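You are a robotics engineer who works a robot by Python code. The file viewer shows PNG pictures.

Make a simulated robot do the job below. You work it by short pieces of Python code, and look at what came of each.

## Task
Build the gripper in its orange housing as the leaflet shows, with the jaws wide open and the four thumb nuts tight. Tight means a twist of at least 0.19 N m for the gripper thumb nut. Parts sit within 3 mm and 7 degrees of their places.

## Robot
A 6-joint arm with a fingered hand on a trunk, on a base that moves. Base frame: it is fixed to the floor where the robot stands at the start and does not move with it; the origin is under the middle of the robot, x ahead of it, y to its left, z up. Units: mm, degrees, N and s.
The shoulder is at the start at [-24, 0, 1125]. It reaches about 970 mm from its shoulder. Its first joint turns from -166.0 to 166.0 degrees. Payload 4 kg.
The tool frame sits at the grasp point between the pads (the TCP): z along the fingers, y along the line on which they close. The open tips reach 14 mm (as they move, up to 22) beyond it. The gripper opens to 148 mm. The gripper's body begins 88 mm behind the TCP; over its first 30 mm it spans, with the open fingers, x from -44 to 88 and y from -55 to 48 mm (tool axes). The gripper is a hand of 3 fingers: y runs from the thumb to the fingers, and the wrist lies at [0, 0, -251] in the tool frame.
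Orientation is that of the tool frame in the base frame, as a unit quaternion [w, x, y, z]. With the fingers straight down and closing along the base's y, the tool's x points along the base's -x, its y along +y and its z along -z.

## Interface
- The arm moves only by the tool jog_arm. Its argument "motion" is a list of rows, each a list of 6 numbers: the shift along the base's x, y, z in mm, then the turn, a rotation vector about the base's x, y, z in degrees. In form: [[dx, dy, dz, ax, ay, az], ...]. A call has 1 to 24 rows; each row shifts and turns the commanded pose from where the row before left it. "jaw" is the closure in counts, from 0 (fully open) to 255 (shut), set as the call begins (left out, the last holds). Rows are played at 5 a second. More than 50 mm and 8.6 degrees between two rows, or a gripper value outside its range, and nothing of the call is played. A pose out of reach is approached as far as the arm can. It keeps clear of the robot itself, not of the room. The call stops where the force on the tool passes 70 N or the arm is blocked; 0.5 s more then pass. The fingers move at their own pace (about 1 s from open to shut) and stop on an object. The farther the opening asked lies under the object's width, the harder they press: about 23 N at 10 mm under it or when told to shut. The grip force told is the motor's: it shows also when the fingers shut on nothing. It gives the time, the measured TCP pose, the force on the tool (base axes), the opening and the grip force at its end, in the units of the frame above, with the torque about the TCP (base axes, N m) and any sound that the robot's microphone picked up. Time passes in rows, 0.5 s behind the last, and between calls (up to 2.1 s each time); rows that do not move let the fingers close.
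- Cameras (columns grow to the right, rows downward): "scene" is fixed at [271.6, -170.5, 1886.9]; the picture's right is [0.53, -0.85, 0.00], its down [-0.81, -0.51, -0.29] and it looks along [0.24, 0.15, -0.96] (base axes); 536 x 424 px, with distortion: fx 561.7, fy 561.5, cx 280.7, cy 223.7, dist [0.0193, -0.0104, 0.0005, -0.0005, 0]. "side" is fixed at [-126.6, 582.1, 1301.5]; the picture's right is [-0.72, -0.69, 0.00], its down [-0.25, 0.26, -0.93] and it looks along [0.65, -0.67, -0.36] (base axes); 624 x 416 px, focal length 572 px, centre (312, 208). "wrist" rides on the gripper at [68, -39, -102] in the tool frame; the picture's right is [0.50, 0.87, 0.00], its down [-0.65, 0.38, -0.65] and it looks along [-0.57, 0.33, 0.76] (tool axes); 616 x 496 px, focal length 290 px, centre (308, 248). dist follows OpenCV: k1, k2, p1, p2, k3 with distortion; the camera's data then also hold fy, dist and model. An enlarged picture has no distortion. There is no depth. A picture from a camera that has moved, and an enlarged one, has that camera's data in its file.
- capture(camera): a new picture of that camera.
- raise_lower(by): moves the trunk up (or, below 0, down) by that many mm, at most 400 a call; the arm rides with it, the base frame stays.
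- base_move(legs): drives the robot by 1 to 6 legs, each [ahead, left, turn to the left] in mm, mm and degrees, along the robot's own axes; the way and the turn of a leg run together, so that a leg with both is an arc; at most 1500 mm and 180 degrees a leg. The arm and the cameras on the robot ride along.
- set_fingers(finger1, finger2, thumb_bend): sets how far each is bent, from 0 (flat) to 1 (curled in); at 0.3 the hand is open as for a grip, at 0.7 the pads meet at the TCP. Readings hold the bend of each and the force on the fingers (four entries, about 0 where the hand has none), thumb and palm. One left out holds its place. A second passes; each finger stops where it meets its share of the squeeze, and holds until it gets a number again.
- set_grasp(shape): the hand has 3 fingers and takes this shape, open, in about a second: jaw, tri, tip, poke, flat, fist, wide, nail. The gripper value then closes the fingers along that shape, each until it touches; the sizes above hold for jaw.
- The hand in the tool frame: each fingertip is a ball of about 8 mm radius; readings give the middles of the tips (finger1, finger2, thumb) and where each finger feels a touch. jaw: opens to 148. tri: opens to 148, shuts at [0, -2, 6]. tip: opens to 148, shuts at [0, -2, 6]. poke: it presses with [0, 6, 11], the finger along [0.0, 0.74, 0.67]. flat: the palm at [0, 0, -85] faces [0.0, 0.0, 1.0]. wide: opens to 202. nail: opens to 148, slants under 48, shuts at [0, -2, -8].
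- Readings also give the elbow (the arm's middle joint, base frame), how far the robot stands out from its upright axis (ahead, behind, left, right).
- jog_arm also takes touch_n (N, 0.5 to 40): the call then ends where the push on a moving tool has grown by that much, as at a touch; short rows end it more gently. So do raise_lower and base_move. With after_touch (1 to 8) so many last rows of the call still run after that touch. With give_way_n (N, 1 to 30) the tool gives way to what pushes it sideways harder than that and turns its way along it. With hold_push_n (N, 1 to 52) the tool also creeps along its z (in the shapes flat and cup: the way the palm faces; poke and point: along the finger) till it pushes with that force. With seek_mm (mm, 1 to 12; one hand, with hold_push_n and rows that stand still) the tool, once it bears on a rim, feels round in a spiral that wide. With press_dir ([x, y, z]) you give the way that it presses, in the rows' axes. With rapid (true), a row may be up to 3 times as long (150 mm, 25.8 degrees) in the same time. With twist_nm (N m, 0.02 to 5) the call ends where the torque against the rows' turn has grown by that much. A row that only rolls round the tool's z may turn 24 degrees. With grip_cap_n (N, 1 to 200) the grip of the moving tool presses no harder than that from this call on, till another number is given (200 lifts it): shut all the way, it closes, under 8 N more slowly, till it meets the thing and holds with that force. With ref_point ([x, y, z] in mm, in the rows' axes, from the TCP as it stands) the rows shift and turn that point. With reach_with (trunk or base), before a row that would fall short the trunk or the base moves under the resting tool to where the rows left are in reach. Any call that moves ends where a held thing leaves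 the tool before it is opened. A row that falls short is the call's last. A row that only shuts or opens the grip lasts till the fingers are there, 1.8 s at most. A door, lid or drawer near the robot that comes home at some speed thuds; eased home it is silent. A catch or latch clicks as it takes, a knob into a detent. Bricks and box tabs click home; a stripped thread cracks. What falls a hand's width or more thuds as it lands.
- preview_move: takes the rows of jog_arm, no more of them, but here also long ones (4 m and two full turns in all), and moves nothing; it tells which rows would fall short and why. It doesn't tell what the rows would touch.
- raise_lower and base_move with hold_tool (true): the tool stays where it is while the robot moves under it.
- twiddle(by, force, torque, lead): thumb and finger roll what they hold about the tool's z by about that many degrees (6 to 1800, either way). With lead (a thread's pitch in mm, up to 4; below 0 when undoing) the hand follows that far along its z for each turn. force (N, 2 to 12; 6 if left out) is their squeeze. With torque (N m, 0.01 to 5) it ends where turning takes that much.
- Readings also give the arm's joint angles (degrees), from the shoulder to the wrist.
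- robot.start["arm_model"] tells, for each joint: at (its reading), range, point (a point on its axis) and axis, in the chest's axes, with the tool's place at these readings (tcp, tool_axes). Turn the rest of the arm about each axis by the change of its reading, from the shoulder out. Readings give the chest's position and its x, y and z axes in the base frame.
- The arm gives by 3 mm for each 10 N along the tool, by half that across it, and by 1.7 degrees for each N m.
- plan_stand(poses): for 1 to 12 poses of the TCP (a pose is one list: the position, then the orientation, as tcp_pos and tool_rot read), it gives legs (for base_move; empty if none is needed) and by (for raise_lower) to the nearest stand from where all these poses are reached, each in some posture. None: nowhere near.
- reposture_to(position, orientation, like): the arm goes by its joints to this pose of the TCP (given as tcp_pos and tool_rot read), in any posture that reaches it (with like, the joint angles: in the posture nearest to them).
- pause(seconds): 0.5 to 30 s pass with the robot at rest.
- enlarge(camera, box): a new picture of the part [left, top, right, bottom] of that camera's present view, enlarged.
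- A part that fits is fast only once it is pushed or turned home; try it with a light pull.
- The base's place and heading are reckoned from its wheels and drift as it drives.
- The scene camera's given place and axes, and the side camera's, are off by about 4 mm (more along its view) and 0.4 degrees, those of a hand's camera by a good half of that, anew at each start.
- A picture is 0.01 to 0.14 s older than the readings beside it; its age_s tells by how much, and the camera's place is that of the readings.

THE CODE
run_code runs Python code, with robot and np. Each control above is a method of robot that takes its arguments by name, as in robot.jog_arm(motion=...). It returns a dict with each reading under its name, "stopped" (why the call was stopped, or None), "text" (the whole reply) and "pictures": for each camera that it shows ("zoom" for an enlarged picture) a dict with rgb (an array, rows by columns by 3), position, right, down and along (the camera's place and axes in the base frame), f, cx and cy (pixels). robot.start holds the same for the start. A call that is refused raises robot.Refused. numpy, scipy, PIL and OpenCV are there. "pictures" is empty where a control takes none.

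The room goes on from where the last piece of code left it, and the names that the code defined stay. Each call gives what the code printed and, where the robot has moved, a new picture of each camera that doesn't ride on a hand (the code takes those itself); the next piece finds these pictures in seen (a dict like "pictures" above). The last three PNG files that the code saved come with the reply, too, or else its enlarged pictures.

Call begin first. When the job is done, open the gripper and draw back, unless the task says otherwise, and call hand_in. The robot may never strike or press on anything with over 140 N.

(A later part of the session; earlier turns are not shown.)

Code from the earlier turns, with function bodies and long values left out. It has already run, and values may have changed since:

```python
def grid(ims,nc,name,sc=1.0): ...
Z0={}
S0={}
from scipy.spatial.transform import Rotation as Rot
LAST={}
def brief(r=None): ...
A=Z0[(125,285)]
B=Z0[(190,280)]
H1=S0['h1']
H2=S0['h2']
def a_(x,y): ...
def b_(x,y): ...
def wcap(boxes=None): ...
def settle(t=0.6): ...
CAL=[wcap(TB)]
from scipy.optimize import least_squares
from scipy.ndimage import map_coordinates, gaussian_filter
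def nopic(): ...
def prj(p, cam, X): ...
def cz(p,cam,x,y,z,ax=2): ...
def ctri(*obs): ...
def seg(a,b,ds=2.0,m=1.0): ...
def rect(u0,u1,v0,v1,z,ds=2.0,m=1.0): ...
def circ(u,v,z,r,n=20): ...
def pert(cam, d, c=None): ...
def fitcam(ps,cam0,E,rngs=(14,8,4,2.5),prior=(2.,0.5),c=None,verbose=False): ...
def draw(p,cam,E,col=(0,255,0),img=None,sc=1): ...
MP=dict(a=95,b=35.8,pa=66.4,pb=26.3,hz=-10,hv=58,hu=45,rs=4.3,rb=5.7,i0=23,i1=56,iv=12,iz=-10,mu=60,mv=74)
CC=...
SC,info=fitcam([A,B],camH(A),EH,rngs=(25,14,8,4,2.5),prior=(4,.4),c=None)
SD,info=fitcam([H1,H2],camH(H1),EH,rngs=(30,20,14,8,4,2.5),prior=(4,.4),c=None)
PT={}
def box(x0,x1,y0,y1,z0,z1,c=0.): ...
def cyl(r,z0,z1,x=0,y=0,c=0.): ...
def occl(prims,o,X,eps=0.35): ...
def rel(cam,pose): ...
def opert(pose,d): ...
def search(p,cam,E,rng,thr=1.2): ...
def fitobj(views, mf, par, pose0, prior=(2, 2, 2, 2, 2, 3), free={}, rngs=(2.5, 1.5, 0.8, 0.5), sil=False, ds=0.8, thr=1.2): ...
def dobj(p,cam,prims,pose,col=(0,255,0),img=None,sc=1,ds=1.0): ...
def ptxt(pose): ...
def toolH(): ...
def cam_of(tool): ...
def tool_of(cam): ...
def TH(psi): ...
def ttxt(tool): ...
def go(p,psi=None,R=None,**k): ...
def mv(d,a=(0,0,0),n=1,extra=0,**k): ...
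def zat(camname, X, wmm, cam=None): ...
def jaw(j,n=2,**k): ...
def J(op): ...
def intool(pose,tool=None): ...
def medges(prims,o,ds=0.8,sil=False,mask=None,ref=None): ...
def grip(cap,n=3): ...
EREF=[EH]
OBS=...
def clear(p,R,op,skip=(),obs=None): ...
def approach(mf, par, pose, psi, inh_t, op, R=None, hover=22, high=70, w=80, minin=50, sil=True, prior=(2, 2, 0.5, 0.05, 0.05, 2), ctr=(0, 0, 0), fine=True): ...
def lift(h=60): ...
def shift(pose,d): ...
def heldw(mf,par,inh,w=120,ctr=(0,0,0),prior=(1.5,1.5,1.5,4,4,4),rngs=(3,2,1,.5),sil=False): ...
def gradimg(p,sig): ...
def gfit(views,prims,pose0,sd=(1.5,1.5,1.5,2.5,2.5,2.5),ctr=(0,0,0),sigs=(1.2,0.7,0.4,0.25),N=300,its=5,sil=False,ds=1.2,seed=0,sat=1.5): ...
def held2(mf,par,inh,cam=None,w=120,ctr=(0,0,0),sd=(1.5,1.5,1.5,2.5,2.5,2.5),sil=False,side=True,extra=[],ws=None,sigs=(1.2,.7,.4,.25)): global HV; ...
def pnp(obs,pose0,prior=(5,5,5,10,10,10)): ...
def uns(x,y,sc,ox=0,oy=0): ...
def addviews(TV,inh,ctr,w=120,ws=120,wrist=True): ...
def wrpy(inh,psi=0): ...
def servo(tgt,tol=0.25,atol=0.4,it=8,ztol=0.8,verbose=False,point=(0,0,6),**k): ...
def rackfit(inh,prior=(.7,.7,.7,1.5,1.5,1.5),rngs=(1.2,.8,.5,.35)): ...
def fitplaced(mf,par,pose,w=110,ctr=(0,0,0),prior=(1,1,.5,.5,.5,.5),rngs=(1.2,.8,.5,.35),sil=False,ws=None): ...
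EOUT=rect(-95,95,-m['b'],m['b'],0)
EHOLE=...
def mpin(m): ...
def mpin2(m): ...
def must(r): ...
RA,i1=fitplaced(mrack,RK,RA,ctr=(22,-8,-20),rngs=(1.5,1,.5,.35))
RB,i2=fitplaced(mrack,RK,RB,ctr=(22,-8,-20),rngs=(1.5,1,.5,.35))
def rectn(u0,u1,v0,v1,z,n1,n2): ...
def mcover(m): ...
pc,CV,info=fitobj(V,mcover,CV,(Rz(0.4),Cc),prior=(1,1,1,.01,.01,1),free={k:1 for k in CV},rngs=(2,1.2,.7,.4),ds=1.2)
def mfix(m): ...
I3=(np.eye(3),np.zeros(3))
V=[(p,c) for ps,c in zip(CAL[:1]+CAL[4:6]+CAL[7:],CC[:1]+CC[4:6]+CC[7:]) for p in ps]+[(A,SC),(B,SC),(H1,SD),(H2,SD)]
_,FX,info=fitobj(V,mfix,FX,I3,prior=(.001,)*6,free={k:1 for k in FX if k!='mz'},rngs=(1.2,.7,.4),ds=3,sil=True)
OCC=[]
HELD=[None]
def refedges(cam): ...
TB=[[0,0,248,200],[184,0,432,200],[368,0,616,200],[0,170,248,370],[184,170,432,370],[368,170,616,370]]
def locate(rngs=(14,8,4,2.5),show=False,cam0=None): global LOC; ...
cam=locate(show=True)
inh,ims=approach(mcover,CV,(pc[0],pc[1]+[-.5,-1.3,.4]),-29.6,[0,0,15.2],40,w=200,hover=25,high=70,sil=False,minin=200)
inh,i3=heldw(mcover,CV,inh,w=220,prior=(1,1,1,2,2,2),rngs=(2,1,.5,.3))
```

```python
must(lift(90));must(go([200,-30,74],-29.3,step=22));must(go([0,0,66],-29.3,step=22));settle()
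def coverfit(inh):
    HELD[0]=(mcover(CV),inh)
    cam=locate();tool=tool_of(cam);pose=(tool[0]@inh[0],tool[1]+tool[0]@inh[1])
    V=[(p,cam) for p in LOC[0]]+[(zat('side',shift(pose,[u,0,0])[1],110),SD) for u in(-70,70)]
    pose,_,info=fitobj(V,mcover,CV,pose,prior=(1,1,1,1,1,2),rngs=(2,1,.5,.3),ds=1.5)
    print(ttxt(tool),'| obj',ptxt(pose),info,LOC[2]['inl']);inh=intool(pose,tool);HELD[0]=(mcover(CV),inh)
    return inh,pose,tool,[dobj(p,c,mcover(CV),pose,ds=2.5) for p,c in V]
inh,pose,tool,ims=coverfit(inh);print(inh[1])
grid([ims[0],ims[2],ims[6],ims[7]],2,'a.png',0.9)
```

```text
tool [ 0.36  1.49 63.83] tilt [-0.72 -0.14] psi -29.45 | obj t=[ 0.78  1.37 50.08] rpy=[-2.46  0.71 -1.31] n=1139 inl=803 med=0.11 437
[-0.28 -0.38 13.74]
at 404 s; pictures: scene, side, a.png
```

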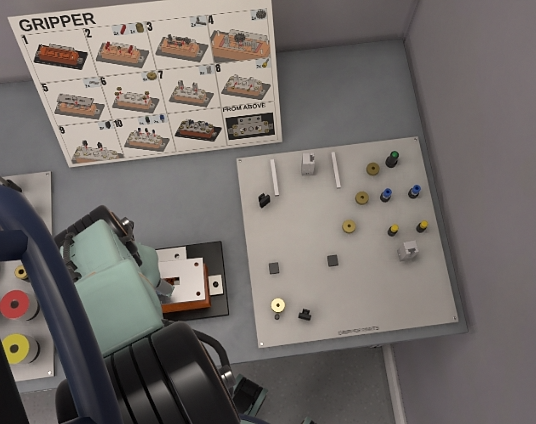

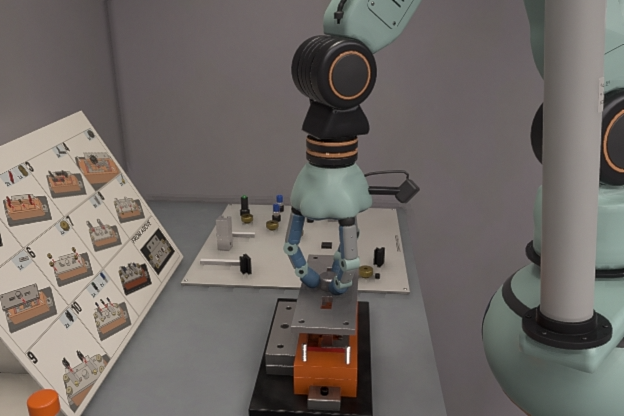

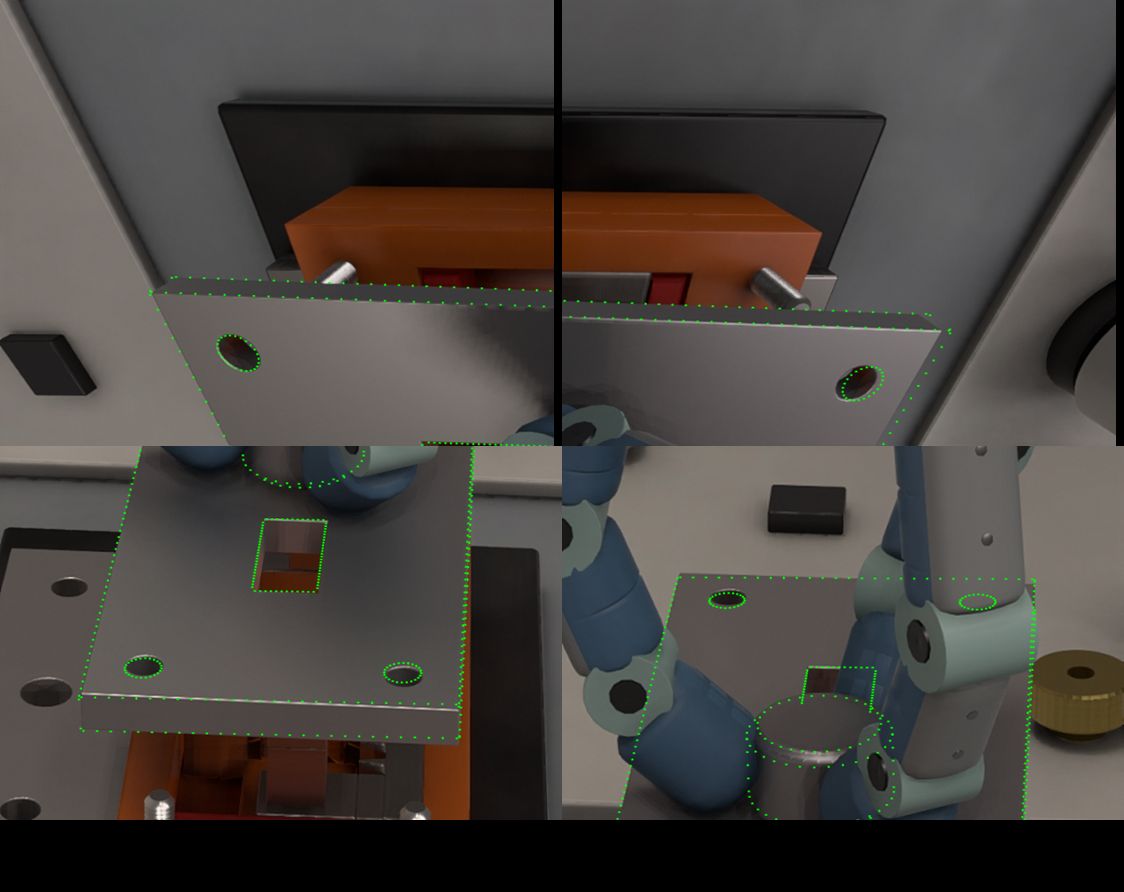

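```python
def coverfit(inh,n=2):
    HELD[0]=(mcover(CV),inh)
    cam=locate();tool=tool_of(cam);pose=(tool[0]@inh[0],tool[1]+tool[0]@inh[1])
    V=[(p,cam) for p in LOC[0]]+[(zat('side',shift(pose,[u,0,0])[1],110),SD) for u in(-70,70)]
    def mh(m): return [('edge',np.vstack([circ(su*84,sv*25,0,m['rh'],60) for su in(-1,1) for sv in(-1,1)]+[rectn(-95,95,-36,36,0,4,40)]))]
    for k in range(n): pose,_,info=fitobj(V,mh,CV,pose,prior=(2,2,2,2,2,2),rngs=(2.5,2,1.5,1))
    pose,_,info=fitobj(V,mcover,CV,pose,prior=(1,1,1,1,1,2),rngs=(.6,.4,.3),ds=1.5)
    print(ttxt(tool),'| obj',ptxt(pose),info,LOC[2]['inl']);inh=intool(pose,tool);HELD[0]=(mcover(CV),inh)
    return inh,pose,tool,[dobj(p,c,mcover(CV),pose,ds=2.5) for p,c in V]
inh,pose,tool,ims=coverfit(inh);print(inh[1])
grid([ims[0],ims[2],ims[6],ims[7]],2,'a.png',0.9)
```

```text
tool [ 0.36  1.49 63.83] tilt [-0.72 -0.14] psi -29.45 | obj t=[ 1.12  1.39 49.51] rpy=[-1.03  0.51 -1.09] n=1106 inl=719 med=0.13 433
[-0.47 -0.68 14.31]
at 404 s; pictures: a.png
```

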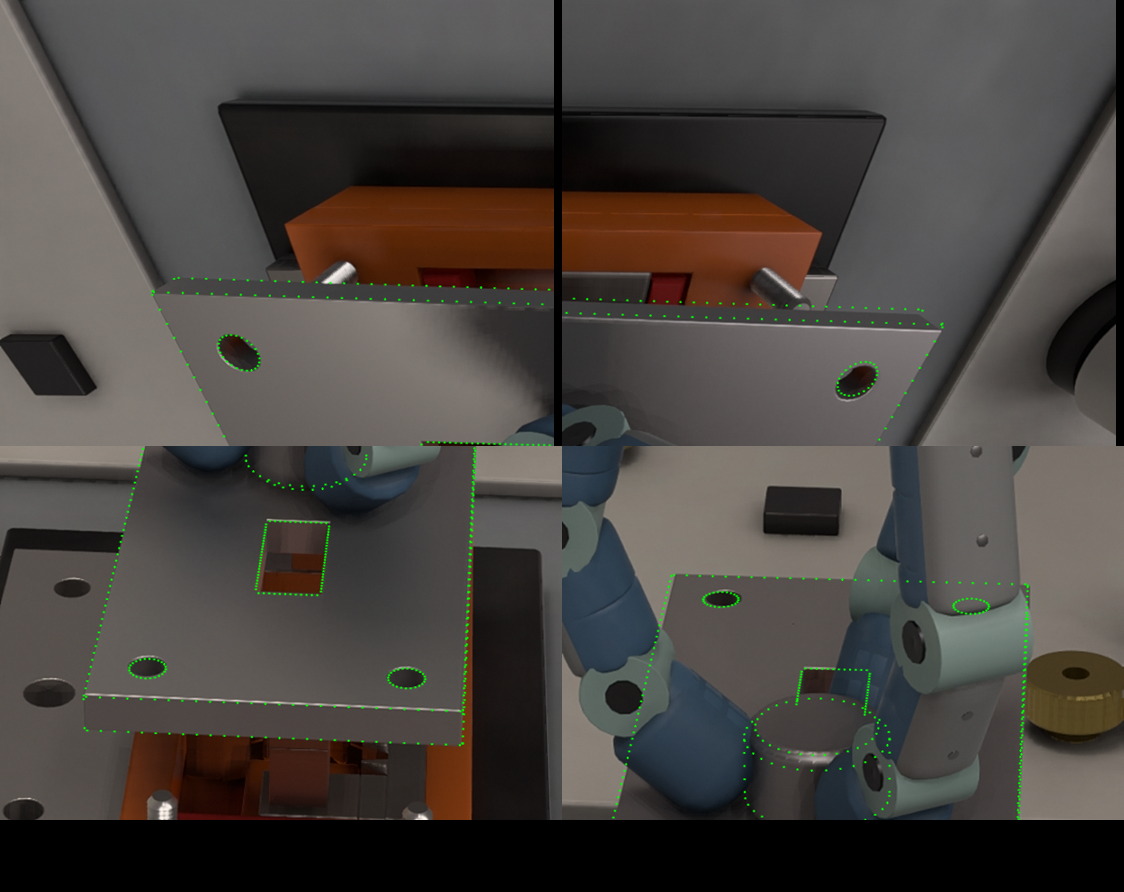

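```python
def joint(WP,SP,cam0,Eref,prims,pose0,rngs=(2,1.2,.7,.4,.3),ds=1.5,sil=False,pri=(1,1,1,.25,.25,.25,1.5,1.5,1.5,2,2,2),WO=None,extraS=[]):
    x=np.zeros(12);pri=np.array(pri,float);c=tool_of(cam0)[1];WO=WP if WO is None else WO
    for rng in rngs:
        cam=pert(cam0,x[:6],c);pose=opert(pose0,x[6:]);M=[]
        for p in WP:
            s=p['f']/170;i,q,n=search(p,cam,Eref,max(2,min(rng,1.0)*s))
            if len(i): M.append((0,p,Eref[i,:3],q,n,s,None))
        for k,p,cm in [(1,p,cam) for p in WO]+[(2,p,SD) for p in SP]+[(2,p,cc) for p,cc in extraS]:
            cr=rel(cm,pose);E=medges(prims,cr[1],ds,sil)[0];s=p['f']/np.linalg.norm(cr[1]);i,q,n=search(p,cr,E,max(2,rng*s))
            if len(i): M.append((k,p,E[i,:3],q,n,s,cm))
        def f(x):
            cam=pert(cam0,x[:6],c);pose=opert(pose0,x[6:])
            return [((prj(p,[cam,rel(cam,pose),rel(cm,pose) if cm else None][k],E)-q)*n).sum(1)/s for k,p,E,q,n,s,cm in M]
        def ff(x):
            r=np.concatenate(f(x));s=max(0.12,rng/3);return np.concatenate([np.sign(r)*np.sqrt(np.log1p((r/s)**2))*.7,x/pri])
        x=least_squares(ff,x).x
    R=f(x);st=[]
    for k in range(3):
        r=[a for a,m in zip(R,M) if m[0]==k]
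        if r: r=np.concatenate(r);st.append(f"{(abs(r)<.2).sum()}/{len(r)}")
    return pert(cam0,x[:6],c),opert(pose0,x[6:]),' '.join(st)
def coverfit(inh,rngs=(2,1.5,1.2,.7,.4,.3)):
    HELD[0]=(mcover(CV),inh)
    cam=locate();tool=tool_of(cam);pose=(tool[0]@inh[0],tool[1]+tool[0]@inh[1]);WP=LOC[0]
    def mh(m): return [('edge',np.vstack([circ(su*84,sv*25,0,m['rh'],60) for su in(-1,1) for sv in(-1,1)]+[rectn(-95,95,-36,36,0,4,40)]))]
    for k in range(2): pose,_,info=fitobj([(p,cam) for p in WP],mh,CV,pose,prior=(1,1,1,1,1,2),rngs=(2.5,1.5,1))
    SP=[zat('side',shift(pose,[u,0,0])[1],110) for u in(-70,70)]
    cam,pose,info=joint(WP,SP,cam,LOC[3],mcover(CV),pose,rngs=rngs);tool=tool_of(cam)
    print(ttxt(tool),'| obj',ptxt(pose),info);inh=intool(pose,tool);HELD[0]=(mcover(CV),inh)
    return inh,pose,tool,[draw(p,cam,LOC[3],(255,255,0),dobj(p,cam,mcover(CV),pose,ds=2.5)) for p in (WP[0],WP[2])]+[dobj(p,SD,mcover(CV),pose,ds=2.5) for p in SP]
inh,pose,tool,ims=coverfit(inh);print(inh[1])
grid(ims,2,'a.png',0.9)
```

```text
tool [ 0.28  0.61 64.19] tilt [-0.02  0.22] psi -29.42 | obj t=[ 1.22  1.13 49.57] rpy=[-0.98  0.54 -1.33] 530/568 566/672 474/654
[-0.92 -0.62 14.62]
at 404 s; pictures: a.png
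```

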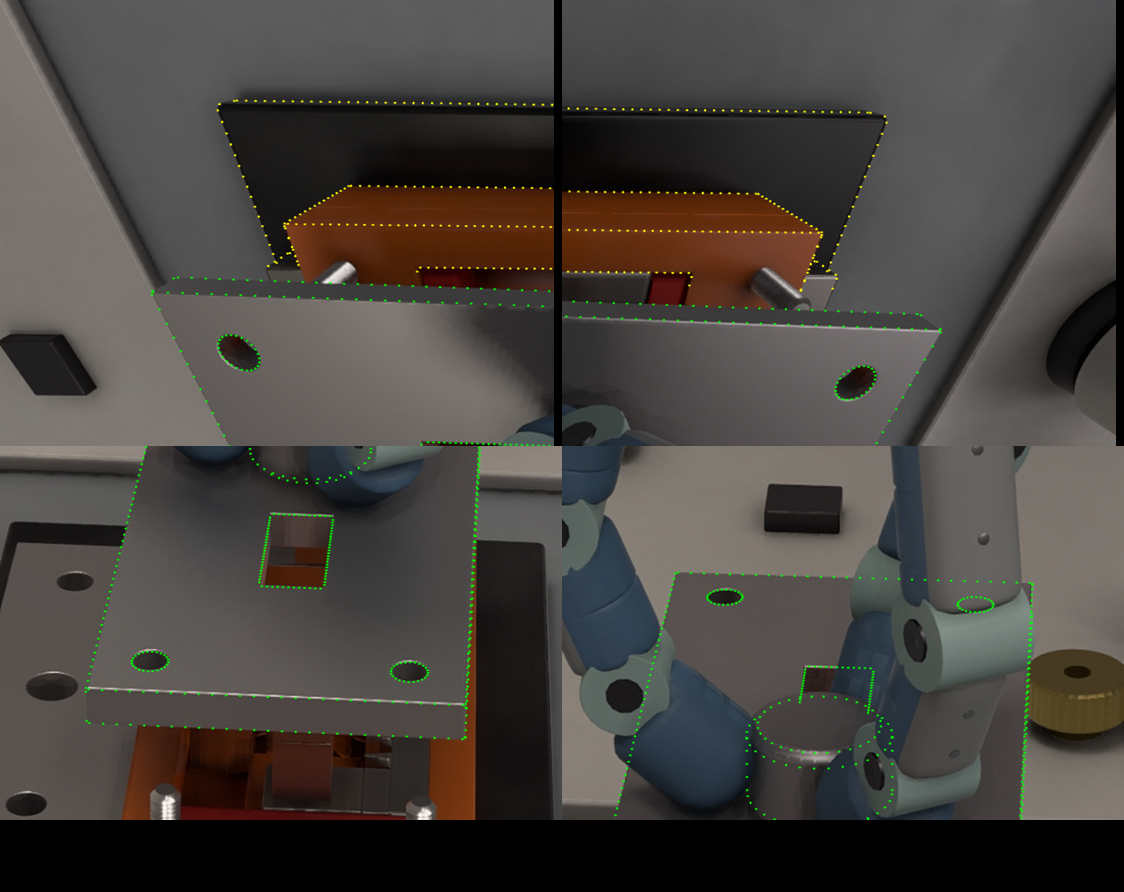

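```python
def oservo(fit,inh,pose,tool,tgt,tol=0.3,atol=0.25,ztol=0.8,it=6,pt=(0,0,0),tilt_tol=0.6,**k):
    pt=np.array(pt,float);ims=None
    for i in range(it+1):
        P=pose[1]+pose[0]@pt;e=tgt[1]+tgt[0]@pt-P;a=Rot.from_matrix(tgt[0]@pose[0].T).as_rotvec(degrees=True)
        if (np.abs(e[:2]).max()<tol and abs(e[2])<ztol and abs(a[2])<atol and np.abs(a[:2]).max()<tilt_tol) or i==it: break
        g=1.0 if np.abs(e).max()>2 else 0.6
        a2=a*(1.0 if np.abs(a).max()>1 else 0.7)
        d=e*g-np.cross(np.radians(a2),P-tool[1])
        n=int(max(1,np.ceil(np.linalg.norm(d)/4),np.ceil(np.linalg.norm(a2)/4)))
        r=mv(d,a2,n=min(n,24),**k)
        inh,pose,tool,ims=fit(inh)
        if r['stopped']: brief();break
    return inh,pose,tool,ims
inh,pose,tool,im=oservo(coverfit,inh,pose,tool,(np.eye(3),np.array([0,0,39.5])),touch_n=3)
ims=im or ims
grid(ims,2,'a.png',0.8)
```

```text
tool [-0.7  -0.47 54.78] tilt [0.53 0.12] psi -27.93 | obj t=[ 0.07  0.18 40.18] rpy=[-0.47 -0.19  0.05] 277/411 520/662 388/514
at 405 s; pictures: scene, side, a.png
```

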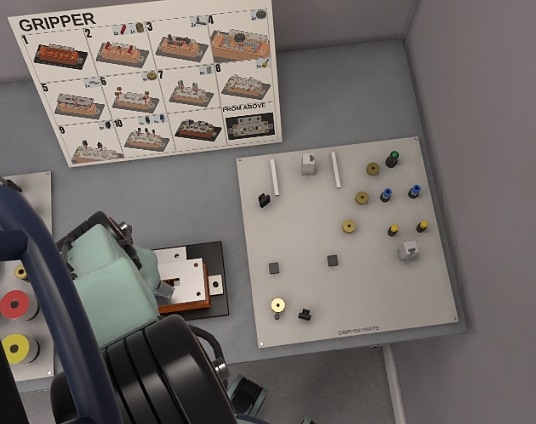

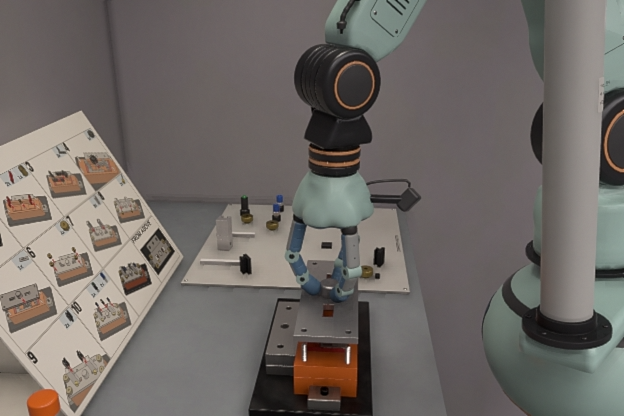

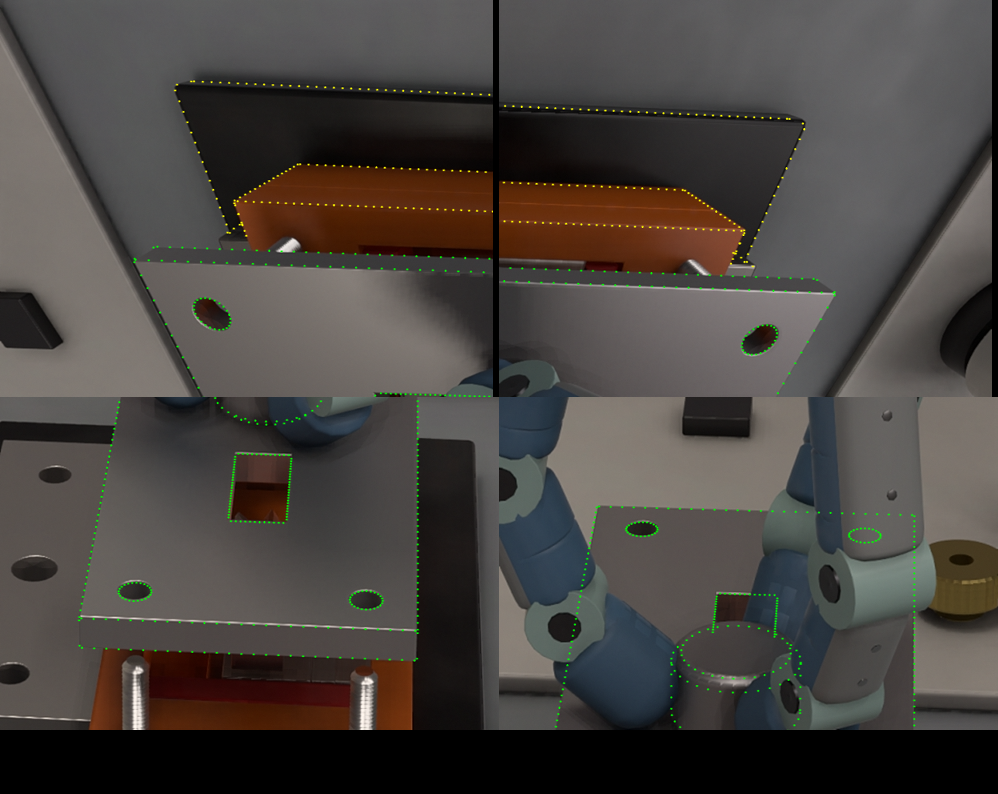

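```python
r=mv([0,0,-9.5],n=8,touch_n=3);brief()
inh,pose,tool,ims=coverfit(inh)
if not r['stopped']:
    inh,pose,tool,im=oservo(coverfit,inh,pose,tool,(np.eye(3),np.array([0,0,30.5])),tol=0.45,it=3,touch_n=3)
    r=mv([0,0,-10],n=10,touch_n=3.5);brief()
    inh,pose,tool,ims=coverfit(inh)
grid(ims,2,'a.png',0.8)
```

```text
pos [297.3 110.7 948.9] rpy [ 0.15 -0.82 11.59] F [0.2, -0.3, -2.5] T [0.01, 0.02, -0.02] open 21.8 grip 18.0
tool [-1.2  -0.78 44.85] tilt [0.74 0.18] psi -28.16 | obj t=[-0.05 -0.11 30.24] rpy=[-0.5  -0.39  0.01] 369/425 558/652 379/506
pos [296.  110.9 937.9] rpy [ 0.15 -0.82 11.71] F [0.6, 0.2, -1.7] T [-0.04, 0.0, 0.0] open 21.6 grip 18.5
tool [-1.59 -1.21 35.11] tilt [0.78 0.13] psi -28.14 | obj t=[-0.55 -0.5  20.45] rpy=[-0.48 -0.62 -0.01] 418/471 552/650 354/499
at 410 s; pictures: scene, side, a.png
```

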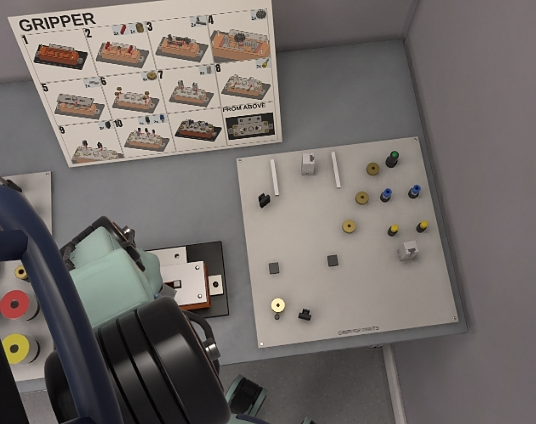

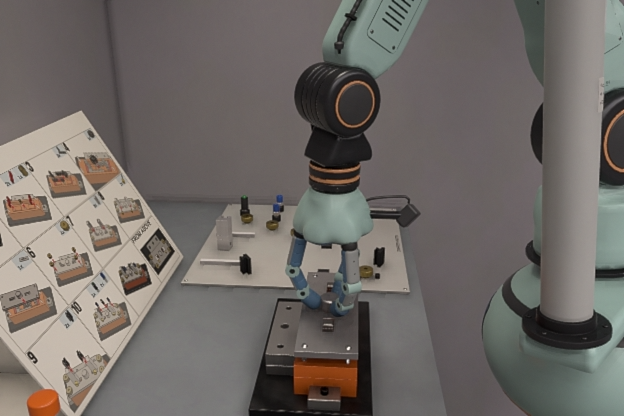

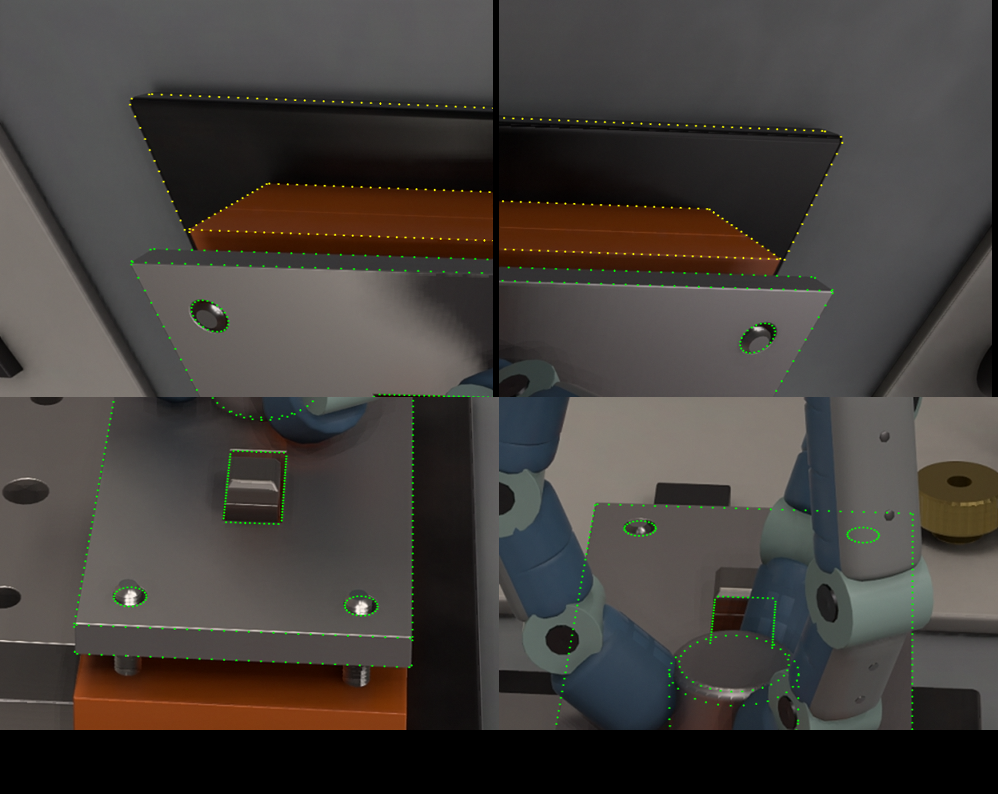

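```python
r=mv([0.6,0.5,-16],n=14,touch_n=5);brief()
inh,pose,tool,ims=coverfit(inh)
if pose[1][2]<8.5:
    jaw(255,2,grip_cap_n=3);jaw(J(34),2);brief();mv([0,0,45],n=5);jaw(J(100),1)
    HELD[0]=None;del OBS['cover'],OBS['knob']
    COV=(np.eye(3),np.array([0,0,7.]));OCC.append((mcover(CV),COV));EREF[0]=np.vstack([EOUT,EHOLE])
    go([0,0,80],-30);settle()
    cam=locate(show=True);V=[(p,cam) for p in LOC[0]]+[(zat('side',[u,0,7],110),SD) for u in(-70,70)]
    COV,m,info=fitobj(V,mcover,CV,COV,prior=(1,1,1,.3,.3,.5),rngs=(1,.6,.4,.3),ds=1.5,free=dict(t=.5,hk=.5,rk=.5));print(ptxt(COV),m['t'],m['hk'],m['rk'],info)
    ims=[dobj(p,c,mcover(m),COV,ds=2.5) for p,c in V[-2:]]
    ims+=[zat('side',PT['nut1']-[0,0,7],60),zat('scene',PT['nut1']-[0,0,7],70)]
grid(ims,2,'a.png',0.9)
```

```text
pos [296.8 111.  926.8] rpy [ 0.15 -0.82 11.71] F [0.2, -0.3, -2.0] T [-0.01, 0.01, 0.01] open 21.0 grip 18.2 STOP:stopped in row 14: the force on the tool changed by as much as was asked; the commanded pose now lies on the row's line, as far along as the tool got
tool [-2.01 -0.2  24.1 ] tilt [ 0.06 -0.29] psi -28.17 | obj t=[-0.98  0.27  9.35] rpy=[-0.94  0.03 -0.04] 208/233 548/652 329/451
at 413 s; pictures: scene, side, a.png
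```

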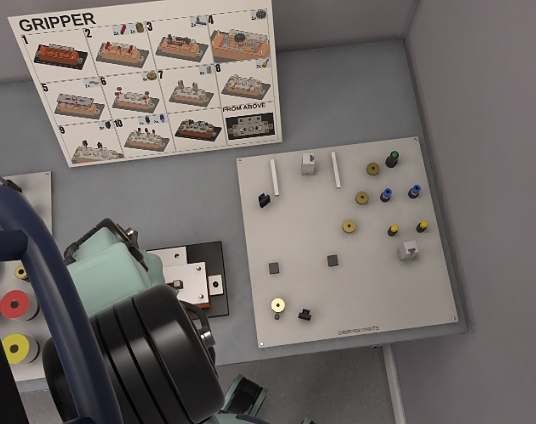

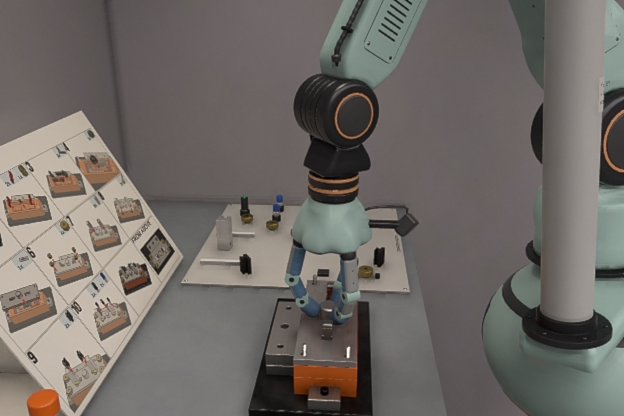

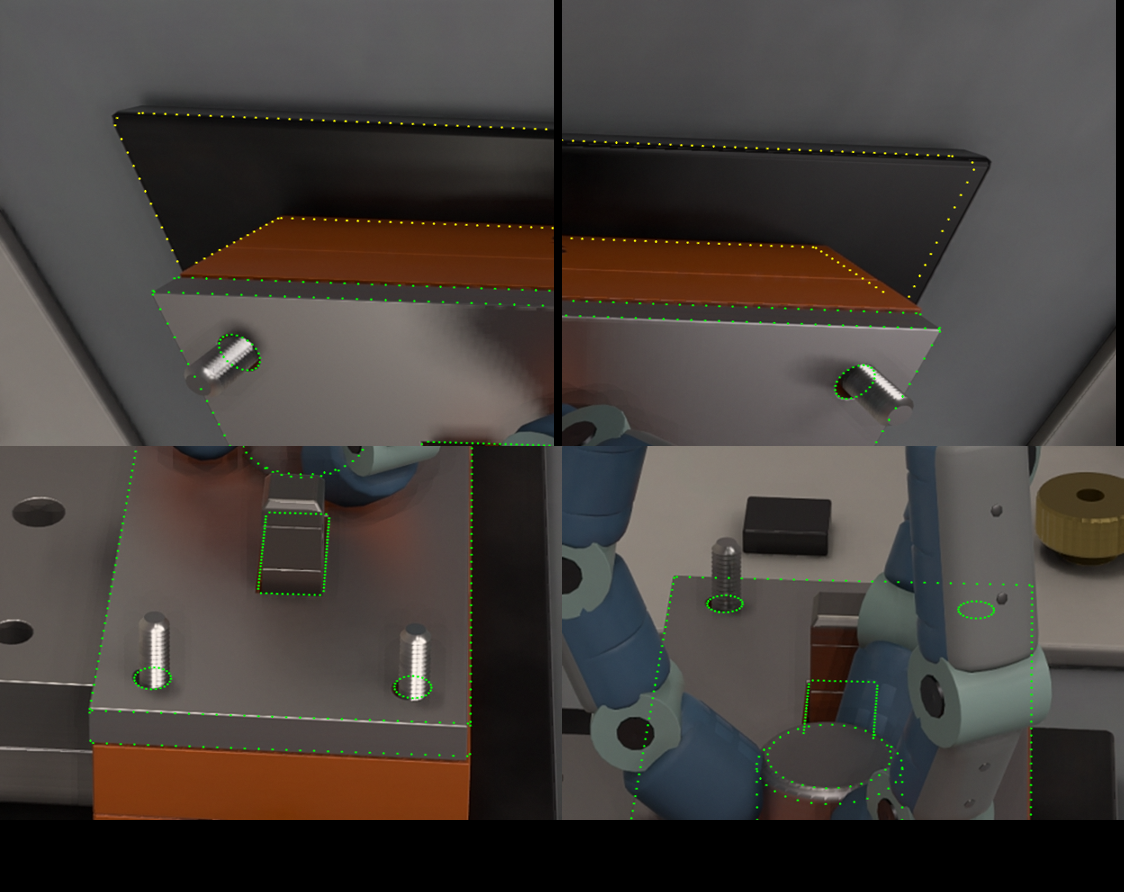

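```python
mv([0,0,-1.5],n=3,touch_n=4);brief()
jaw(255,2,grip_cap_n=3);jaw(J(34),2);brief();mv([0,0,45],n=5);jaw(J(100),1)
HELD[0]=None;del OBS['cover'],OBS['knob']
COV=(np.eye(3),np.array([0,0,7.]));OCC.append((mcover(CV),COV));EREF[0]=np.vstack([EOUT,EHOLE])
go([0,0,80],-30);settle()
cam=locate(show=True);V=[(p,cam) for p in LOC[0]]+[(zat('side',[u,0,7],110),SD) for u in(-70,70)]
COV,m,info=fitobj(V,mcover,CV,COV,prior=(1,1,1,.3,.3,.5),rngs=(1,.6,.4,.3),ds=1.5,free=dict(t=.5,hk=.5,rk=.5));print(ptxt(COV),m['t'],m['hk'],m['rk'],info)
ims=[dobj(p,c,mcover(m),COV,ds=2.5) for p,c in V[-2:]]
ims+=[zat('side',PT['nut1']-[0,0,7],60),zat('scene',PT['nut1']-[0,0,7],70)]
grid(ims,2,'a.png',1)
```

```text
pos [296.7 111.1 926.8] rpy [ 0.15 -0.82 11.71] F [0.4, 0.2, -1.9] T [0.0, 0.0, 0.03] open 21.1 grip 18.5 STOP:stopped in row 3: the force on the tool changed by as much as was asked; the commanded pose now lies on the row's line, as far along as the tool got
pos [297.5 110.2 925.6] rpy [ 0.15 -0.82 11.59] F [0.8, 0.3, -0.5] T [-0.02, 0.0, 0.01] open 33.4 grip 0.1
loc {'d': array([ 1.34,  0.44, -0.38,  0.16, -0.01,  0.08]), 'n': 555, 'inl': 418, 'med': 0.28428398093166884}
t=[0.54 0.55 8.03] rpy=[-0.18 -0.1  -0.04] 8.562632767807619 14.001646413782447 13.165366450025168 n=1627 inl=1096 med=0.13
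at 420 s; pictures: scene, side, a.png
```

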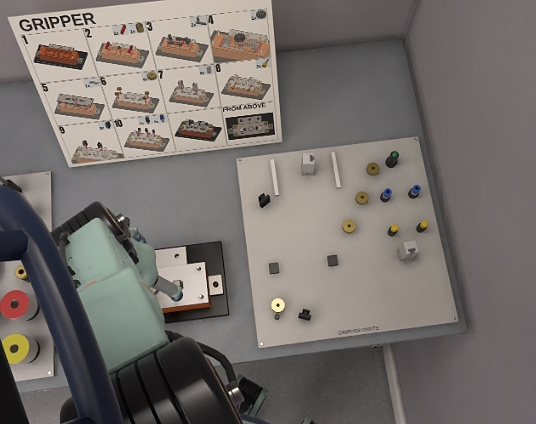

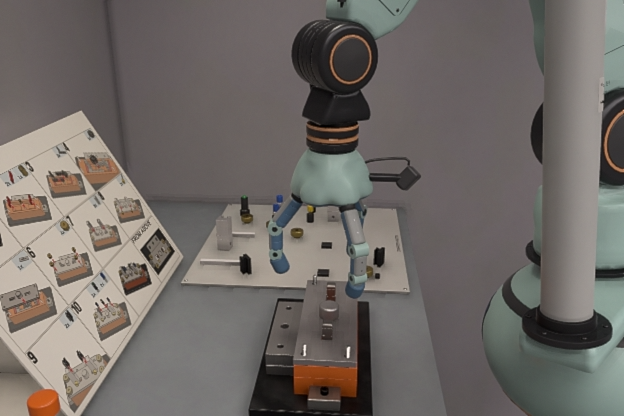

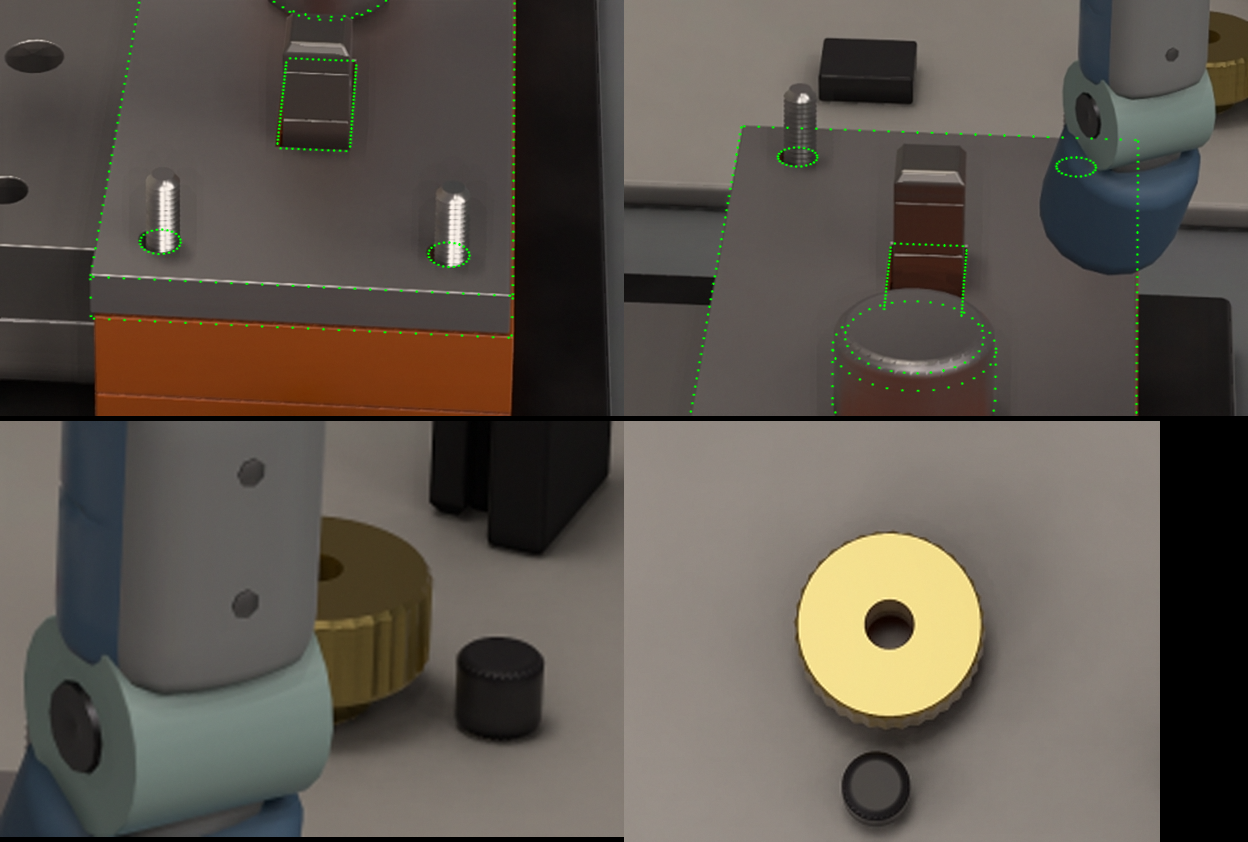

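```python
CV.update(t=8,hk=16,rk=13)
COV,_,info=fitobj(V,mcover,CV,COV,prior=(1,1,.1,.1,.1,.5),rngs=(.6,.4,.3),ds=1.5);print(ptxt(COV),info)
def Ew(E,pose): return np.hstack([E[:,:3]@pose[0].T+pose[1],E[:,3:]@pose[0].T])
EREF[0]=np.vstack([EHOLE,Ew(rect(-CV['a'],CV['a'],-CV['b'],CV['b'],0,2.0),COV),seg((-95,-35.8,0),(95,-35.8,0),3)])
OCC[:]=[([box(-92,92,-33,33,-5.5,-2.5)],COV),([box(-6,6,-6,6,-20,0)],RA),([box(-6,6,-6,6,-20,0)],RB)]
# pitch
zs=np.arange(2,19,0.05);prof=0
for dv in(-1.5,-.75,0,.75,1.5):
    P=np.stack([-84-2.7+0*zs,-25+dv+0*zs,zs],1);q=prj(H2,SD,P);prof=prof+map_coordinates(H2['rgb'].astype(float).mean(2),[q[:,1],q[:,0]],order=3)
prof=prof-gaussian_filter(prof,20);ps=np.arange(0.6,2.6,0.01);amp=[abs((prof*np.exp(2j*np.pi*zs/p)).sum()) for p in ps];print('pitch',ps[np.argmax(amp)])
def mnut(m): return [cyl(m['r'],-m['h'],0,c=.6),cyl(m['rc'],-m['H'],-m['h']+.5),('edge',circ(0,0,0,m['ri'],24))]
NT=dict(r=12.2,h=10,rc=7,H=14.5,ri=3.2)
V=[(Z0[(285,300)],SC),(S0[(365,265)],SD),]
a,NT,info=fitobj(V,mnut,NT,(np.eye(3),PT['nut1']),prior=(1,1,1,.01,.01,.01),free={k:.7 for k in NT},rngs=(1,.6,.4),sil=True);print(ptxt(a),{k:round(float(v),2) for k,v in NT.items()},info)
OBS['pad2']=box(250,274,-80,-62,-45,-15)
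for k in('nut1','nut2','nut3','nut4'):
    print(k,[(psi,clear(PT[k]+[0,0,1],TH(psi),34,[k])[0]) for psi in range(-120,0,15)])
grid([dobj(p,c,mnut(NT),a,sc=2)[y:y+360,x:x+400] for (p,c),(x,y) in zip(V,[(250,320),(440,340)])],2,'a.png')
```

```text
t=[0.58 0.54 8.03] rpy=[-0.16 -0.1  -0.07] n=1706 inl=1191 med=0.12
pitch 1.0000000000000004
t=[214.43 -50.64 -30.47] rpy=[-0. -0. -0.] {'r': 11.92, 'h': 10.52, 'rc': 6.79, 'H': 14.69, 'ri': 3.19} n=289 inl=218 med=0.06
nut1 [(-120, (-4.8, 'peg')), (-105, (-6.7, 'peg')), (-90, (-5.4, 'peg')), (-75, (-1.1, 'peg')), (-60, (4.0, 'peg')), (-45, (-3.8, 'pad2')), (-30, (-8.8, 'pad2')), (-15, (-8.4, 'pad2'))]
nut2 [(-120, (22.5, 'pin1')), (-105, (22.1, 'nut3')), (-90, (13.7, 'nut3')), (-75, (7.3, 'nut3')), (-60, (5.6, 'nut3')), (-45, (9.1, 'nut3')), (-30, (16.5, 'nut3')), (-15, (19.6, 'pin1'))]
nut3 [(-120, (-11.9, 'blue1')), (-105, (-3.6, 'blue1')), (-90, (3.2, 'w2')), (-75, (6.3, 'w2')), (-60, (6.8, 'nut4')), (-45, (9.2, 'nut4')), (-30, (3.3, 'blue1')), (-15, (-7.5, 'blue1'))]
nut4 [(-120, (-6.6, 'led')), (-105, (-16.8, 'led')), (-90, (-9.8, 'led')), (-75, (-1.1, 'blue1')), (-60, (4.4, 'blue1')), (-45, (14.6, 'blue1')), (-30, (11.2, 'led')), (-15, (2.6, 'led'))]
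at 420 s; pictures: a.png
```

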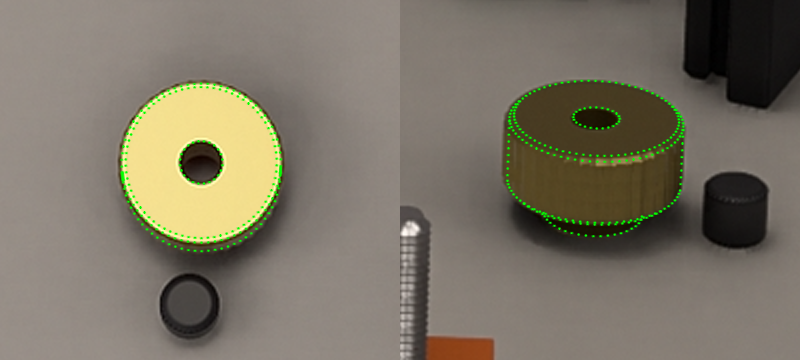

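```python
NT=dict(r=12.25,h=10.3,rc=6.8,H=14.7,ri=3.2)
def picknut(k,psi):
    pose=(np.eye(3),PT[k]*[1,1,0]+[-.3,-1.2,-30.4])
    inh,ims=approach(mnut,NT,pose,psi,[0,0,1.0],34,w=60,hover=20,high=70,sil=True,minin=50,ctr=(0,0,-5),prior=(2,2,.5,.02,.02,.01))
    if inh is None: return None,ims
    grip(4,1);grip(8);must(lift(100));del OBS[k]
    return inh,ims
def nutfit(inh,rngs=(1.5,1,.6,.35),w=55):
    cam=locate();tool=tool_of(cam);pose=(tool[0]@inh[0],tool[1]+tool[0]@inh[1]);X=shift(pose,[0,0,-6])[1]
    V=[(zat('wrist',X,w,cam),cam),(zat('side',X,80),SD)]
    pose,_,info=fitobj(V,mnut,NT,pose,prior=(1,1,1,2,2,.01),rngs=rngs,sil=True,ds=.5)
    inh=intool(pose,tool);print(ttxt(tool),'| obj',ptxt(pose),info,'in',inh[1],LOC[2]['inl'])
    return inh,pose,tool,[dobj(p,c,mnut(NT),pose,ds=1.5) for p,c in V]
go([150,30,75],-15)
inh,ims=picknut('nut2',-15)
must(go([84,25,60],0));settle()
inh,pose,tool,im=nutfit(inh)
grid(ims[1:]+im,3,'a.png')
```

```text
tool [365.74  79.78 -10.87] tilt [-0.16 -0.06] psi -15.02 | obj t=[365.12  77.94 -31.25] rpy=[-0. -0.  0.] n=142 inl=125 med=0.09 in tool [ 1.88  0.15 20.38]
tool [365.41  77.05 -29.57] tilt [-0.16 -0.06] psi -15.02 | obj t=[366.22  77.04 -30.92] rpy=[0. 0. 0.] n=142 inl=111 med=0.09 in tool [-0.21 -0.79  1.35]
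fine [ 0.81 -0.01 -0.35]
open 20.0 grip 4.1 [3.5, 3.9, 0.1, 0.0, 3.9, 0.0] [[15.9, 8.4, 6.2], [-15.8, 10.2, 6.1], [0.0, -18.1, 5.5]] [-0.5, -0.2, 0.1]
open 20.9 grip 7.9 [6.7, 6.8, 0.0, 0.1, 6.9, 0.1] [[16.1, 9.4, 4.5], [-15.9, 9.8, 6.1], [0.9, -16.5, 5.7]] [0.0, 0.2, 0.4]
tool [84.32 25.62 60.31] tilt [0.07 0.1 ] psi 0.23 | obj t=[84.15 25.67 59.77] rpy=[ 1.13  1.85 15.27] n=220 inl=195 med=0.06 in [-0.05  0.16  0.54] 742
at 438 s; pictures: scene, side, a.png
```

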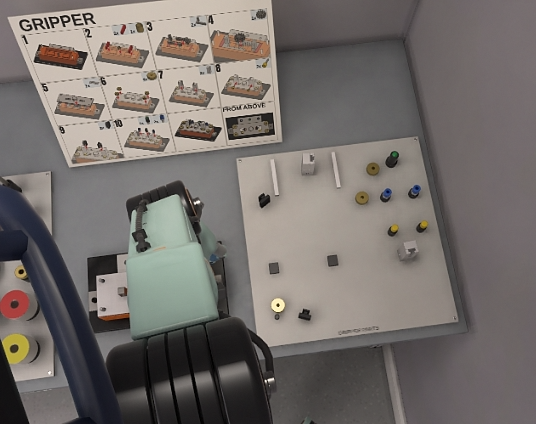

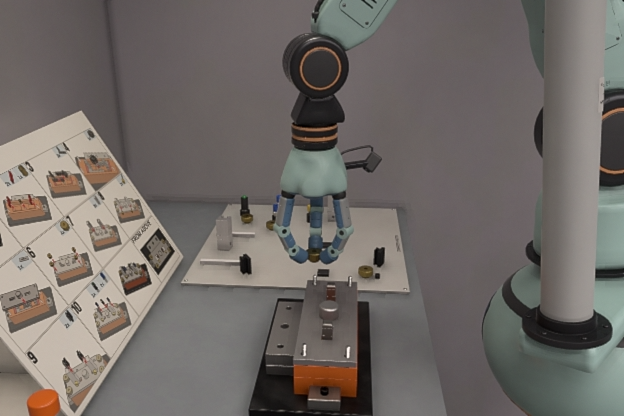

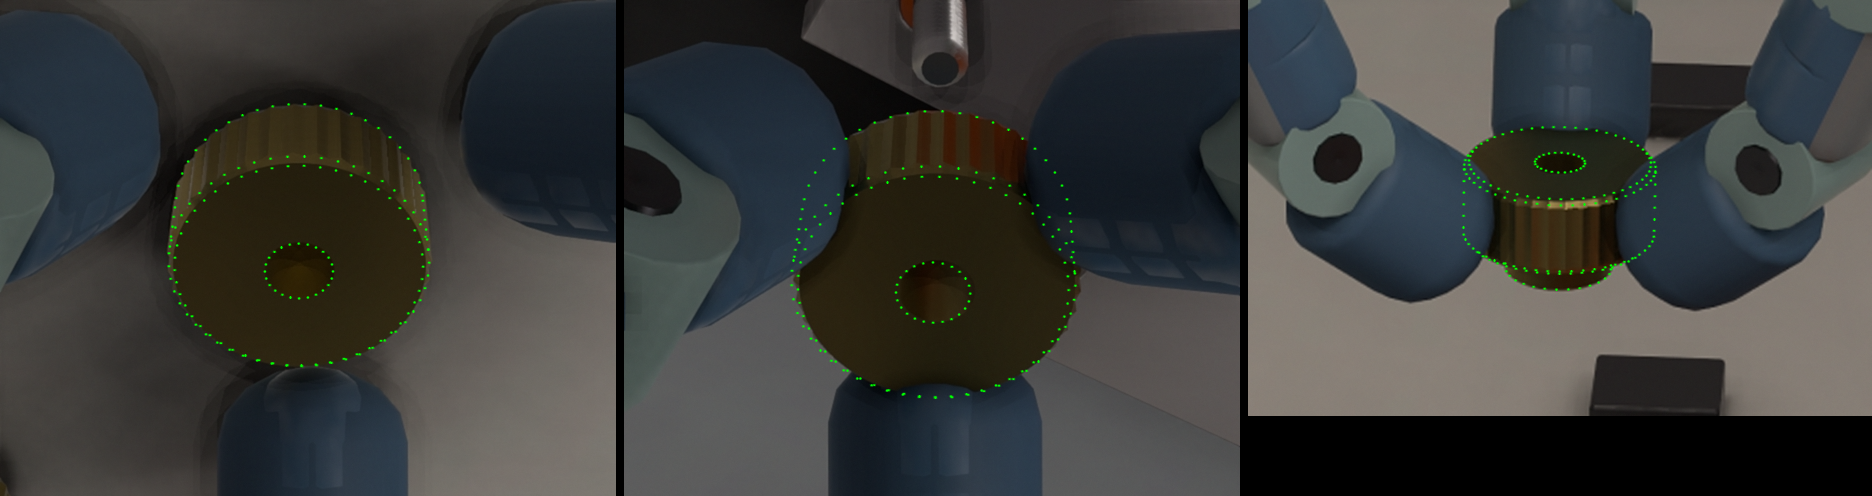

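```python
def nut_on(inh,su,sv,psi=0):
    bot=inh[1]+inh[0]@[0,0,-NT['H']];bot[:2]=(bot[:2]+inh[1][:2])/2
    R=TH(psi);tg=(R,np.array([su,sv,24.])-R@bot)
    must(go(tg[1]+[0,0,6],R=R))
    cam=servo(tg,tol=0.3,step=3,touch_n=3,point=bot,it=6)
    r=mv([0,0,-7],n=10,touch_n=2.5);brief()
    return nutfit(inh,rngs=(1,.6,.35))
inh,pose,tool,ims=nut_on(inh,84,25)
print(LAST['text'].split('joints allow')[1][:50])
grid(ims,2,'a.png')
```

```text
servo 1 err [ 0.24 -0.21 -0.65] [-0.03  0.38  0.22]
pos [371.9  60.1 936.2] rpy [-0.32  0.12 39.62] F [0.1, -0.3, -0.5] T [0.01, -0.01, 0.0] open 20.0 grip 8.2
tool [84.37 25.03 32.59] tilt [ 0.13 -0.27] psi -0.15 | obj t=[84.15 25.24 31.98] rpy=[-0.76  0.51 14.86] n=216 inl=191 med=0.04 in [-0.21  0.22  0.61] 714
 a turn about the tool's z of: [240.0, -100.0]
tru
at 442 s; pictures: scene, side, a.png
```

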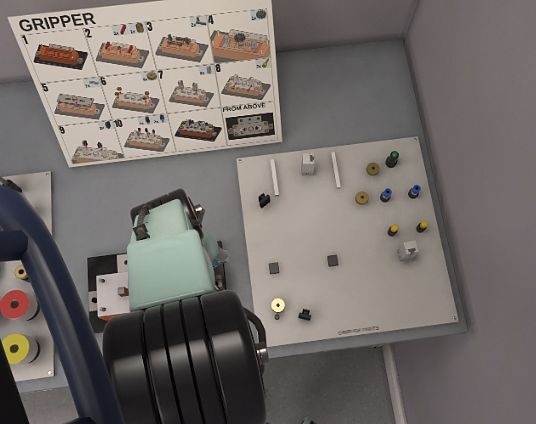

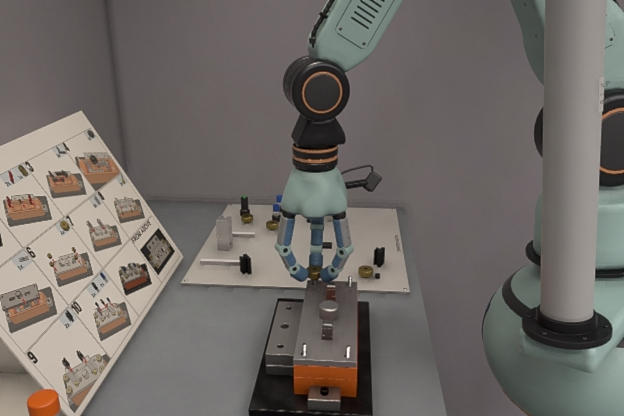

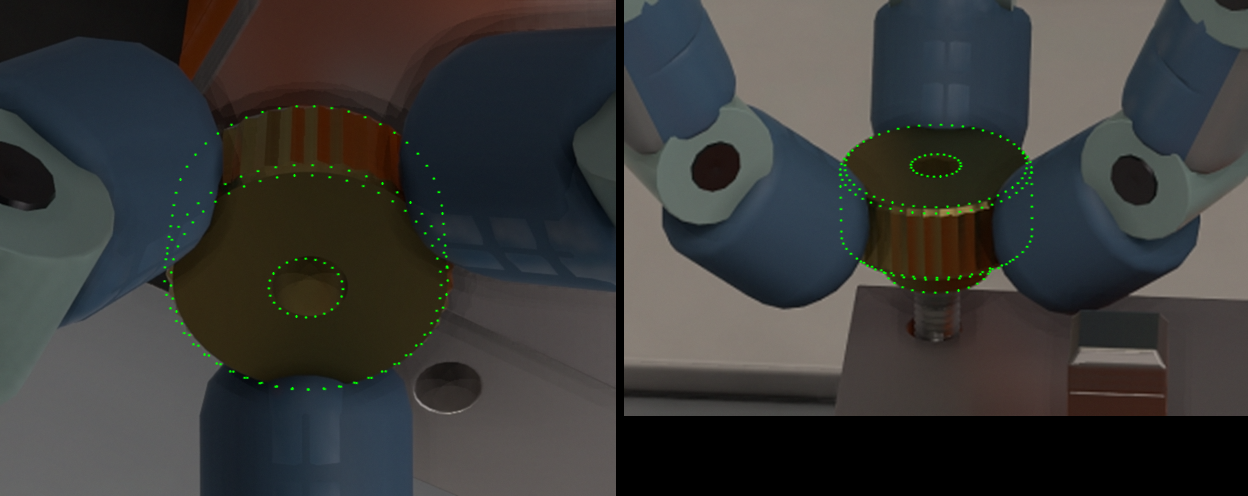

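```python
r=mv([0,0,-6],n=10,touch_n=2.5);brief()
inh,pose,tool,ims=nutfit(inh,rngs=(1,.6,.35));nopic()
```

```text
pos [372.3  59.9 931.1] rpy [-0.36  0.01 39.62] F [-1.4, 0.1, 1.5] T [-0.03, 0.0, 0.01] open 20.6 grip 8.3
tool [84.27 24.93 27.18] tilt [ 0.16 -0.25] psi -0.14 | obj t=[84.15 24.86 27.1 ] rpy=[ 0.97  0.46 14.87] n=220 inl=191 med=0.06 in [0.07 0.13 0.08] 686
at 444 s; pictures: scene, side
```

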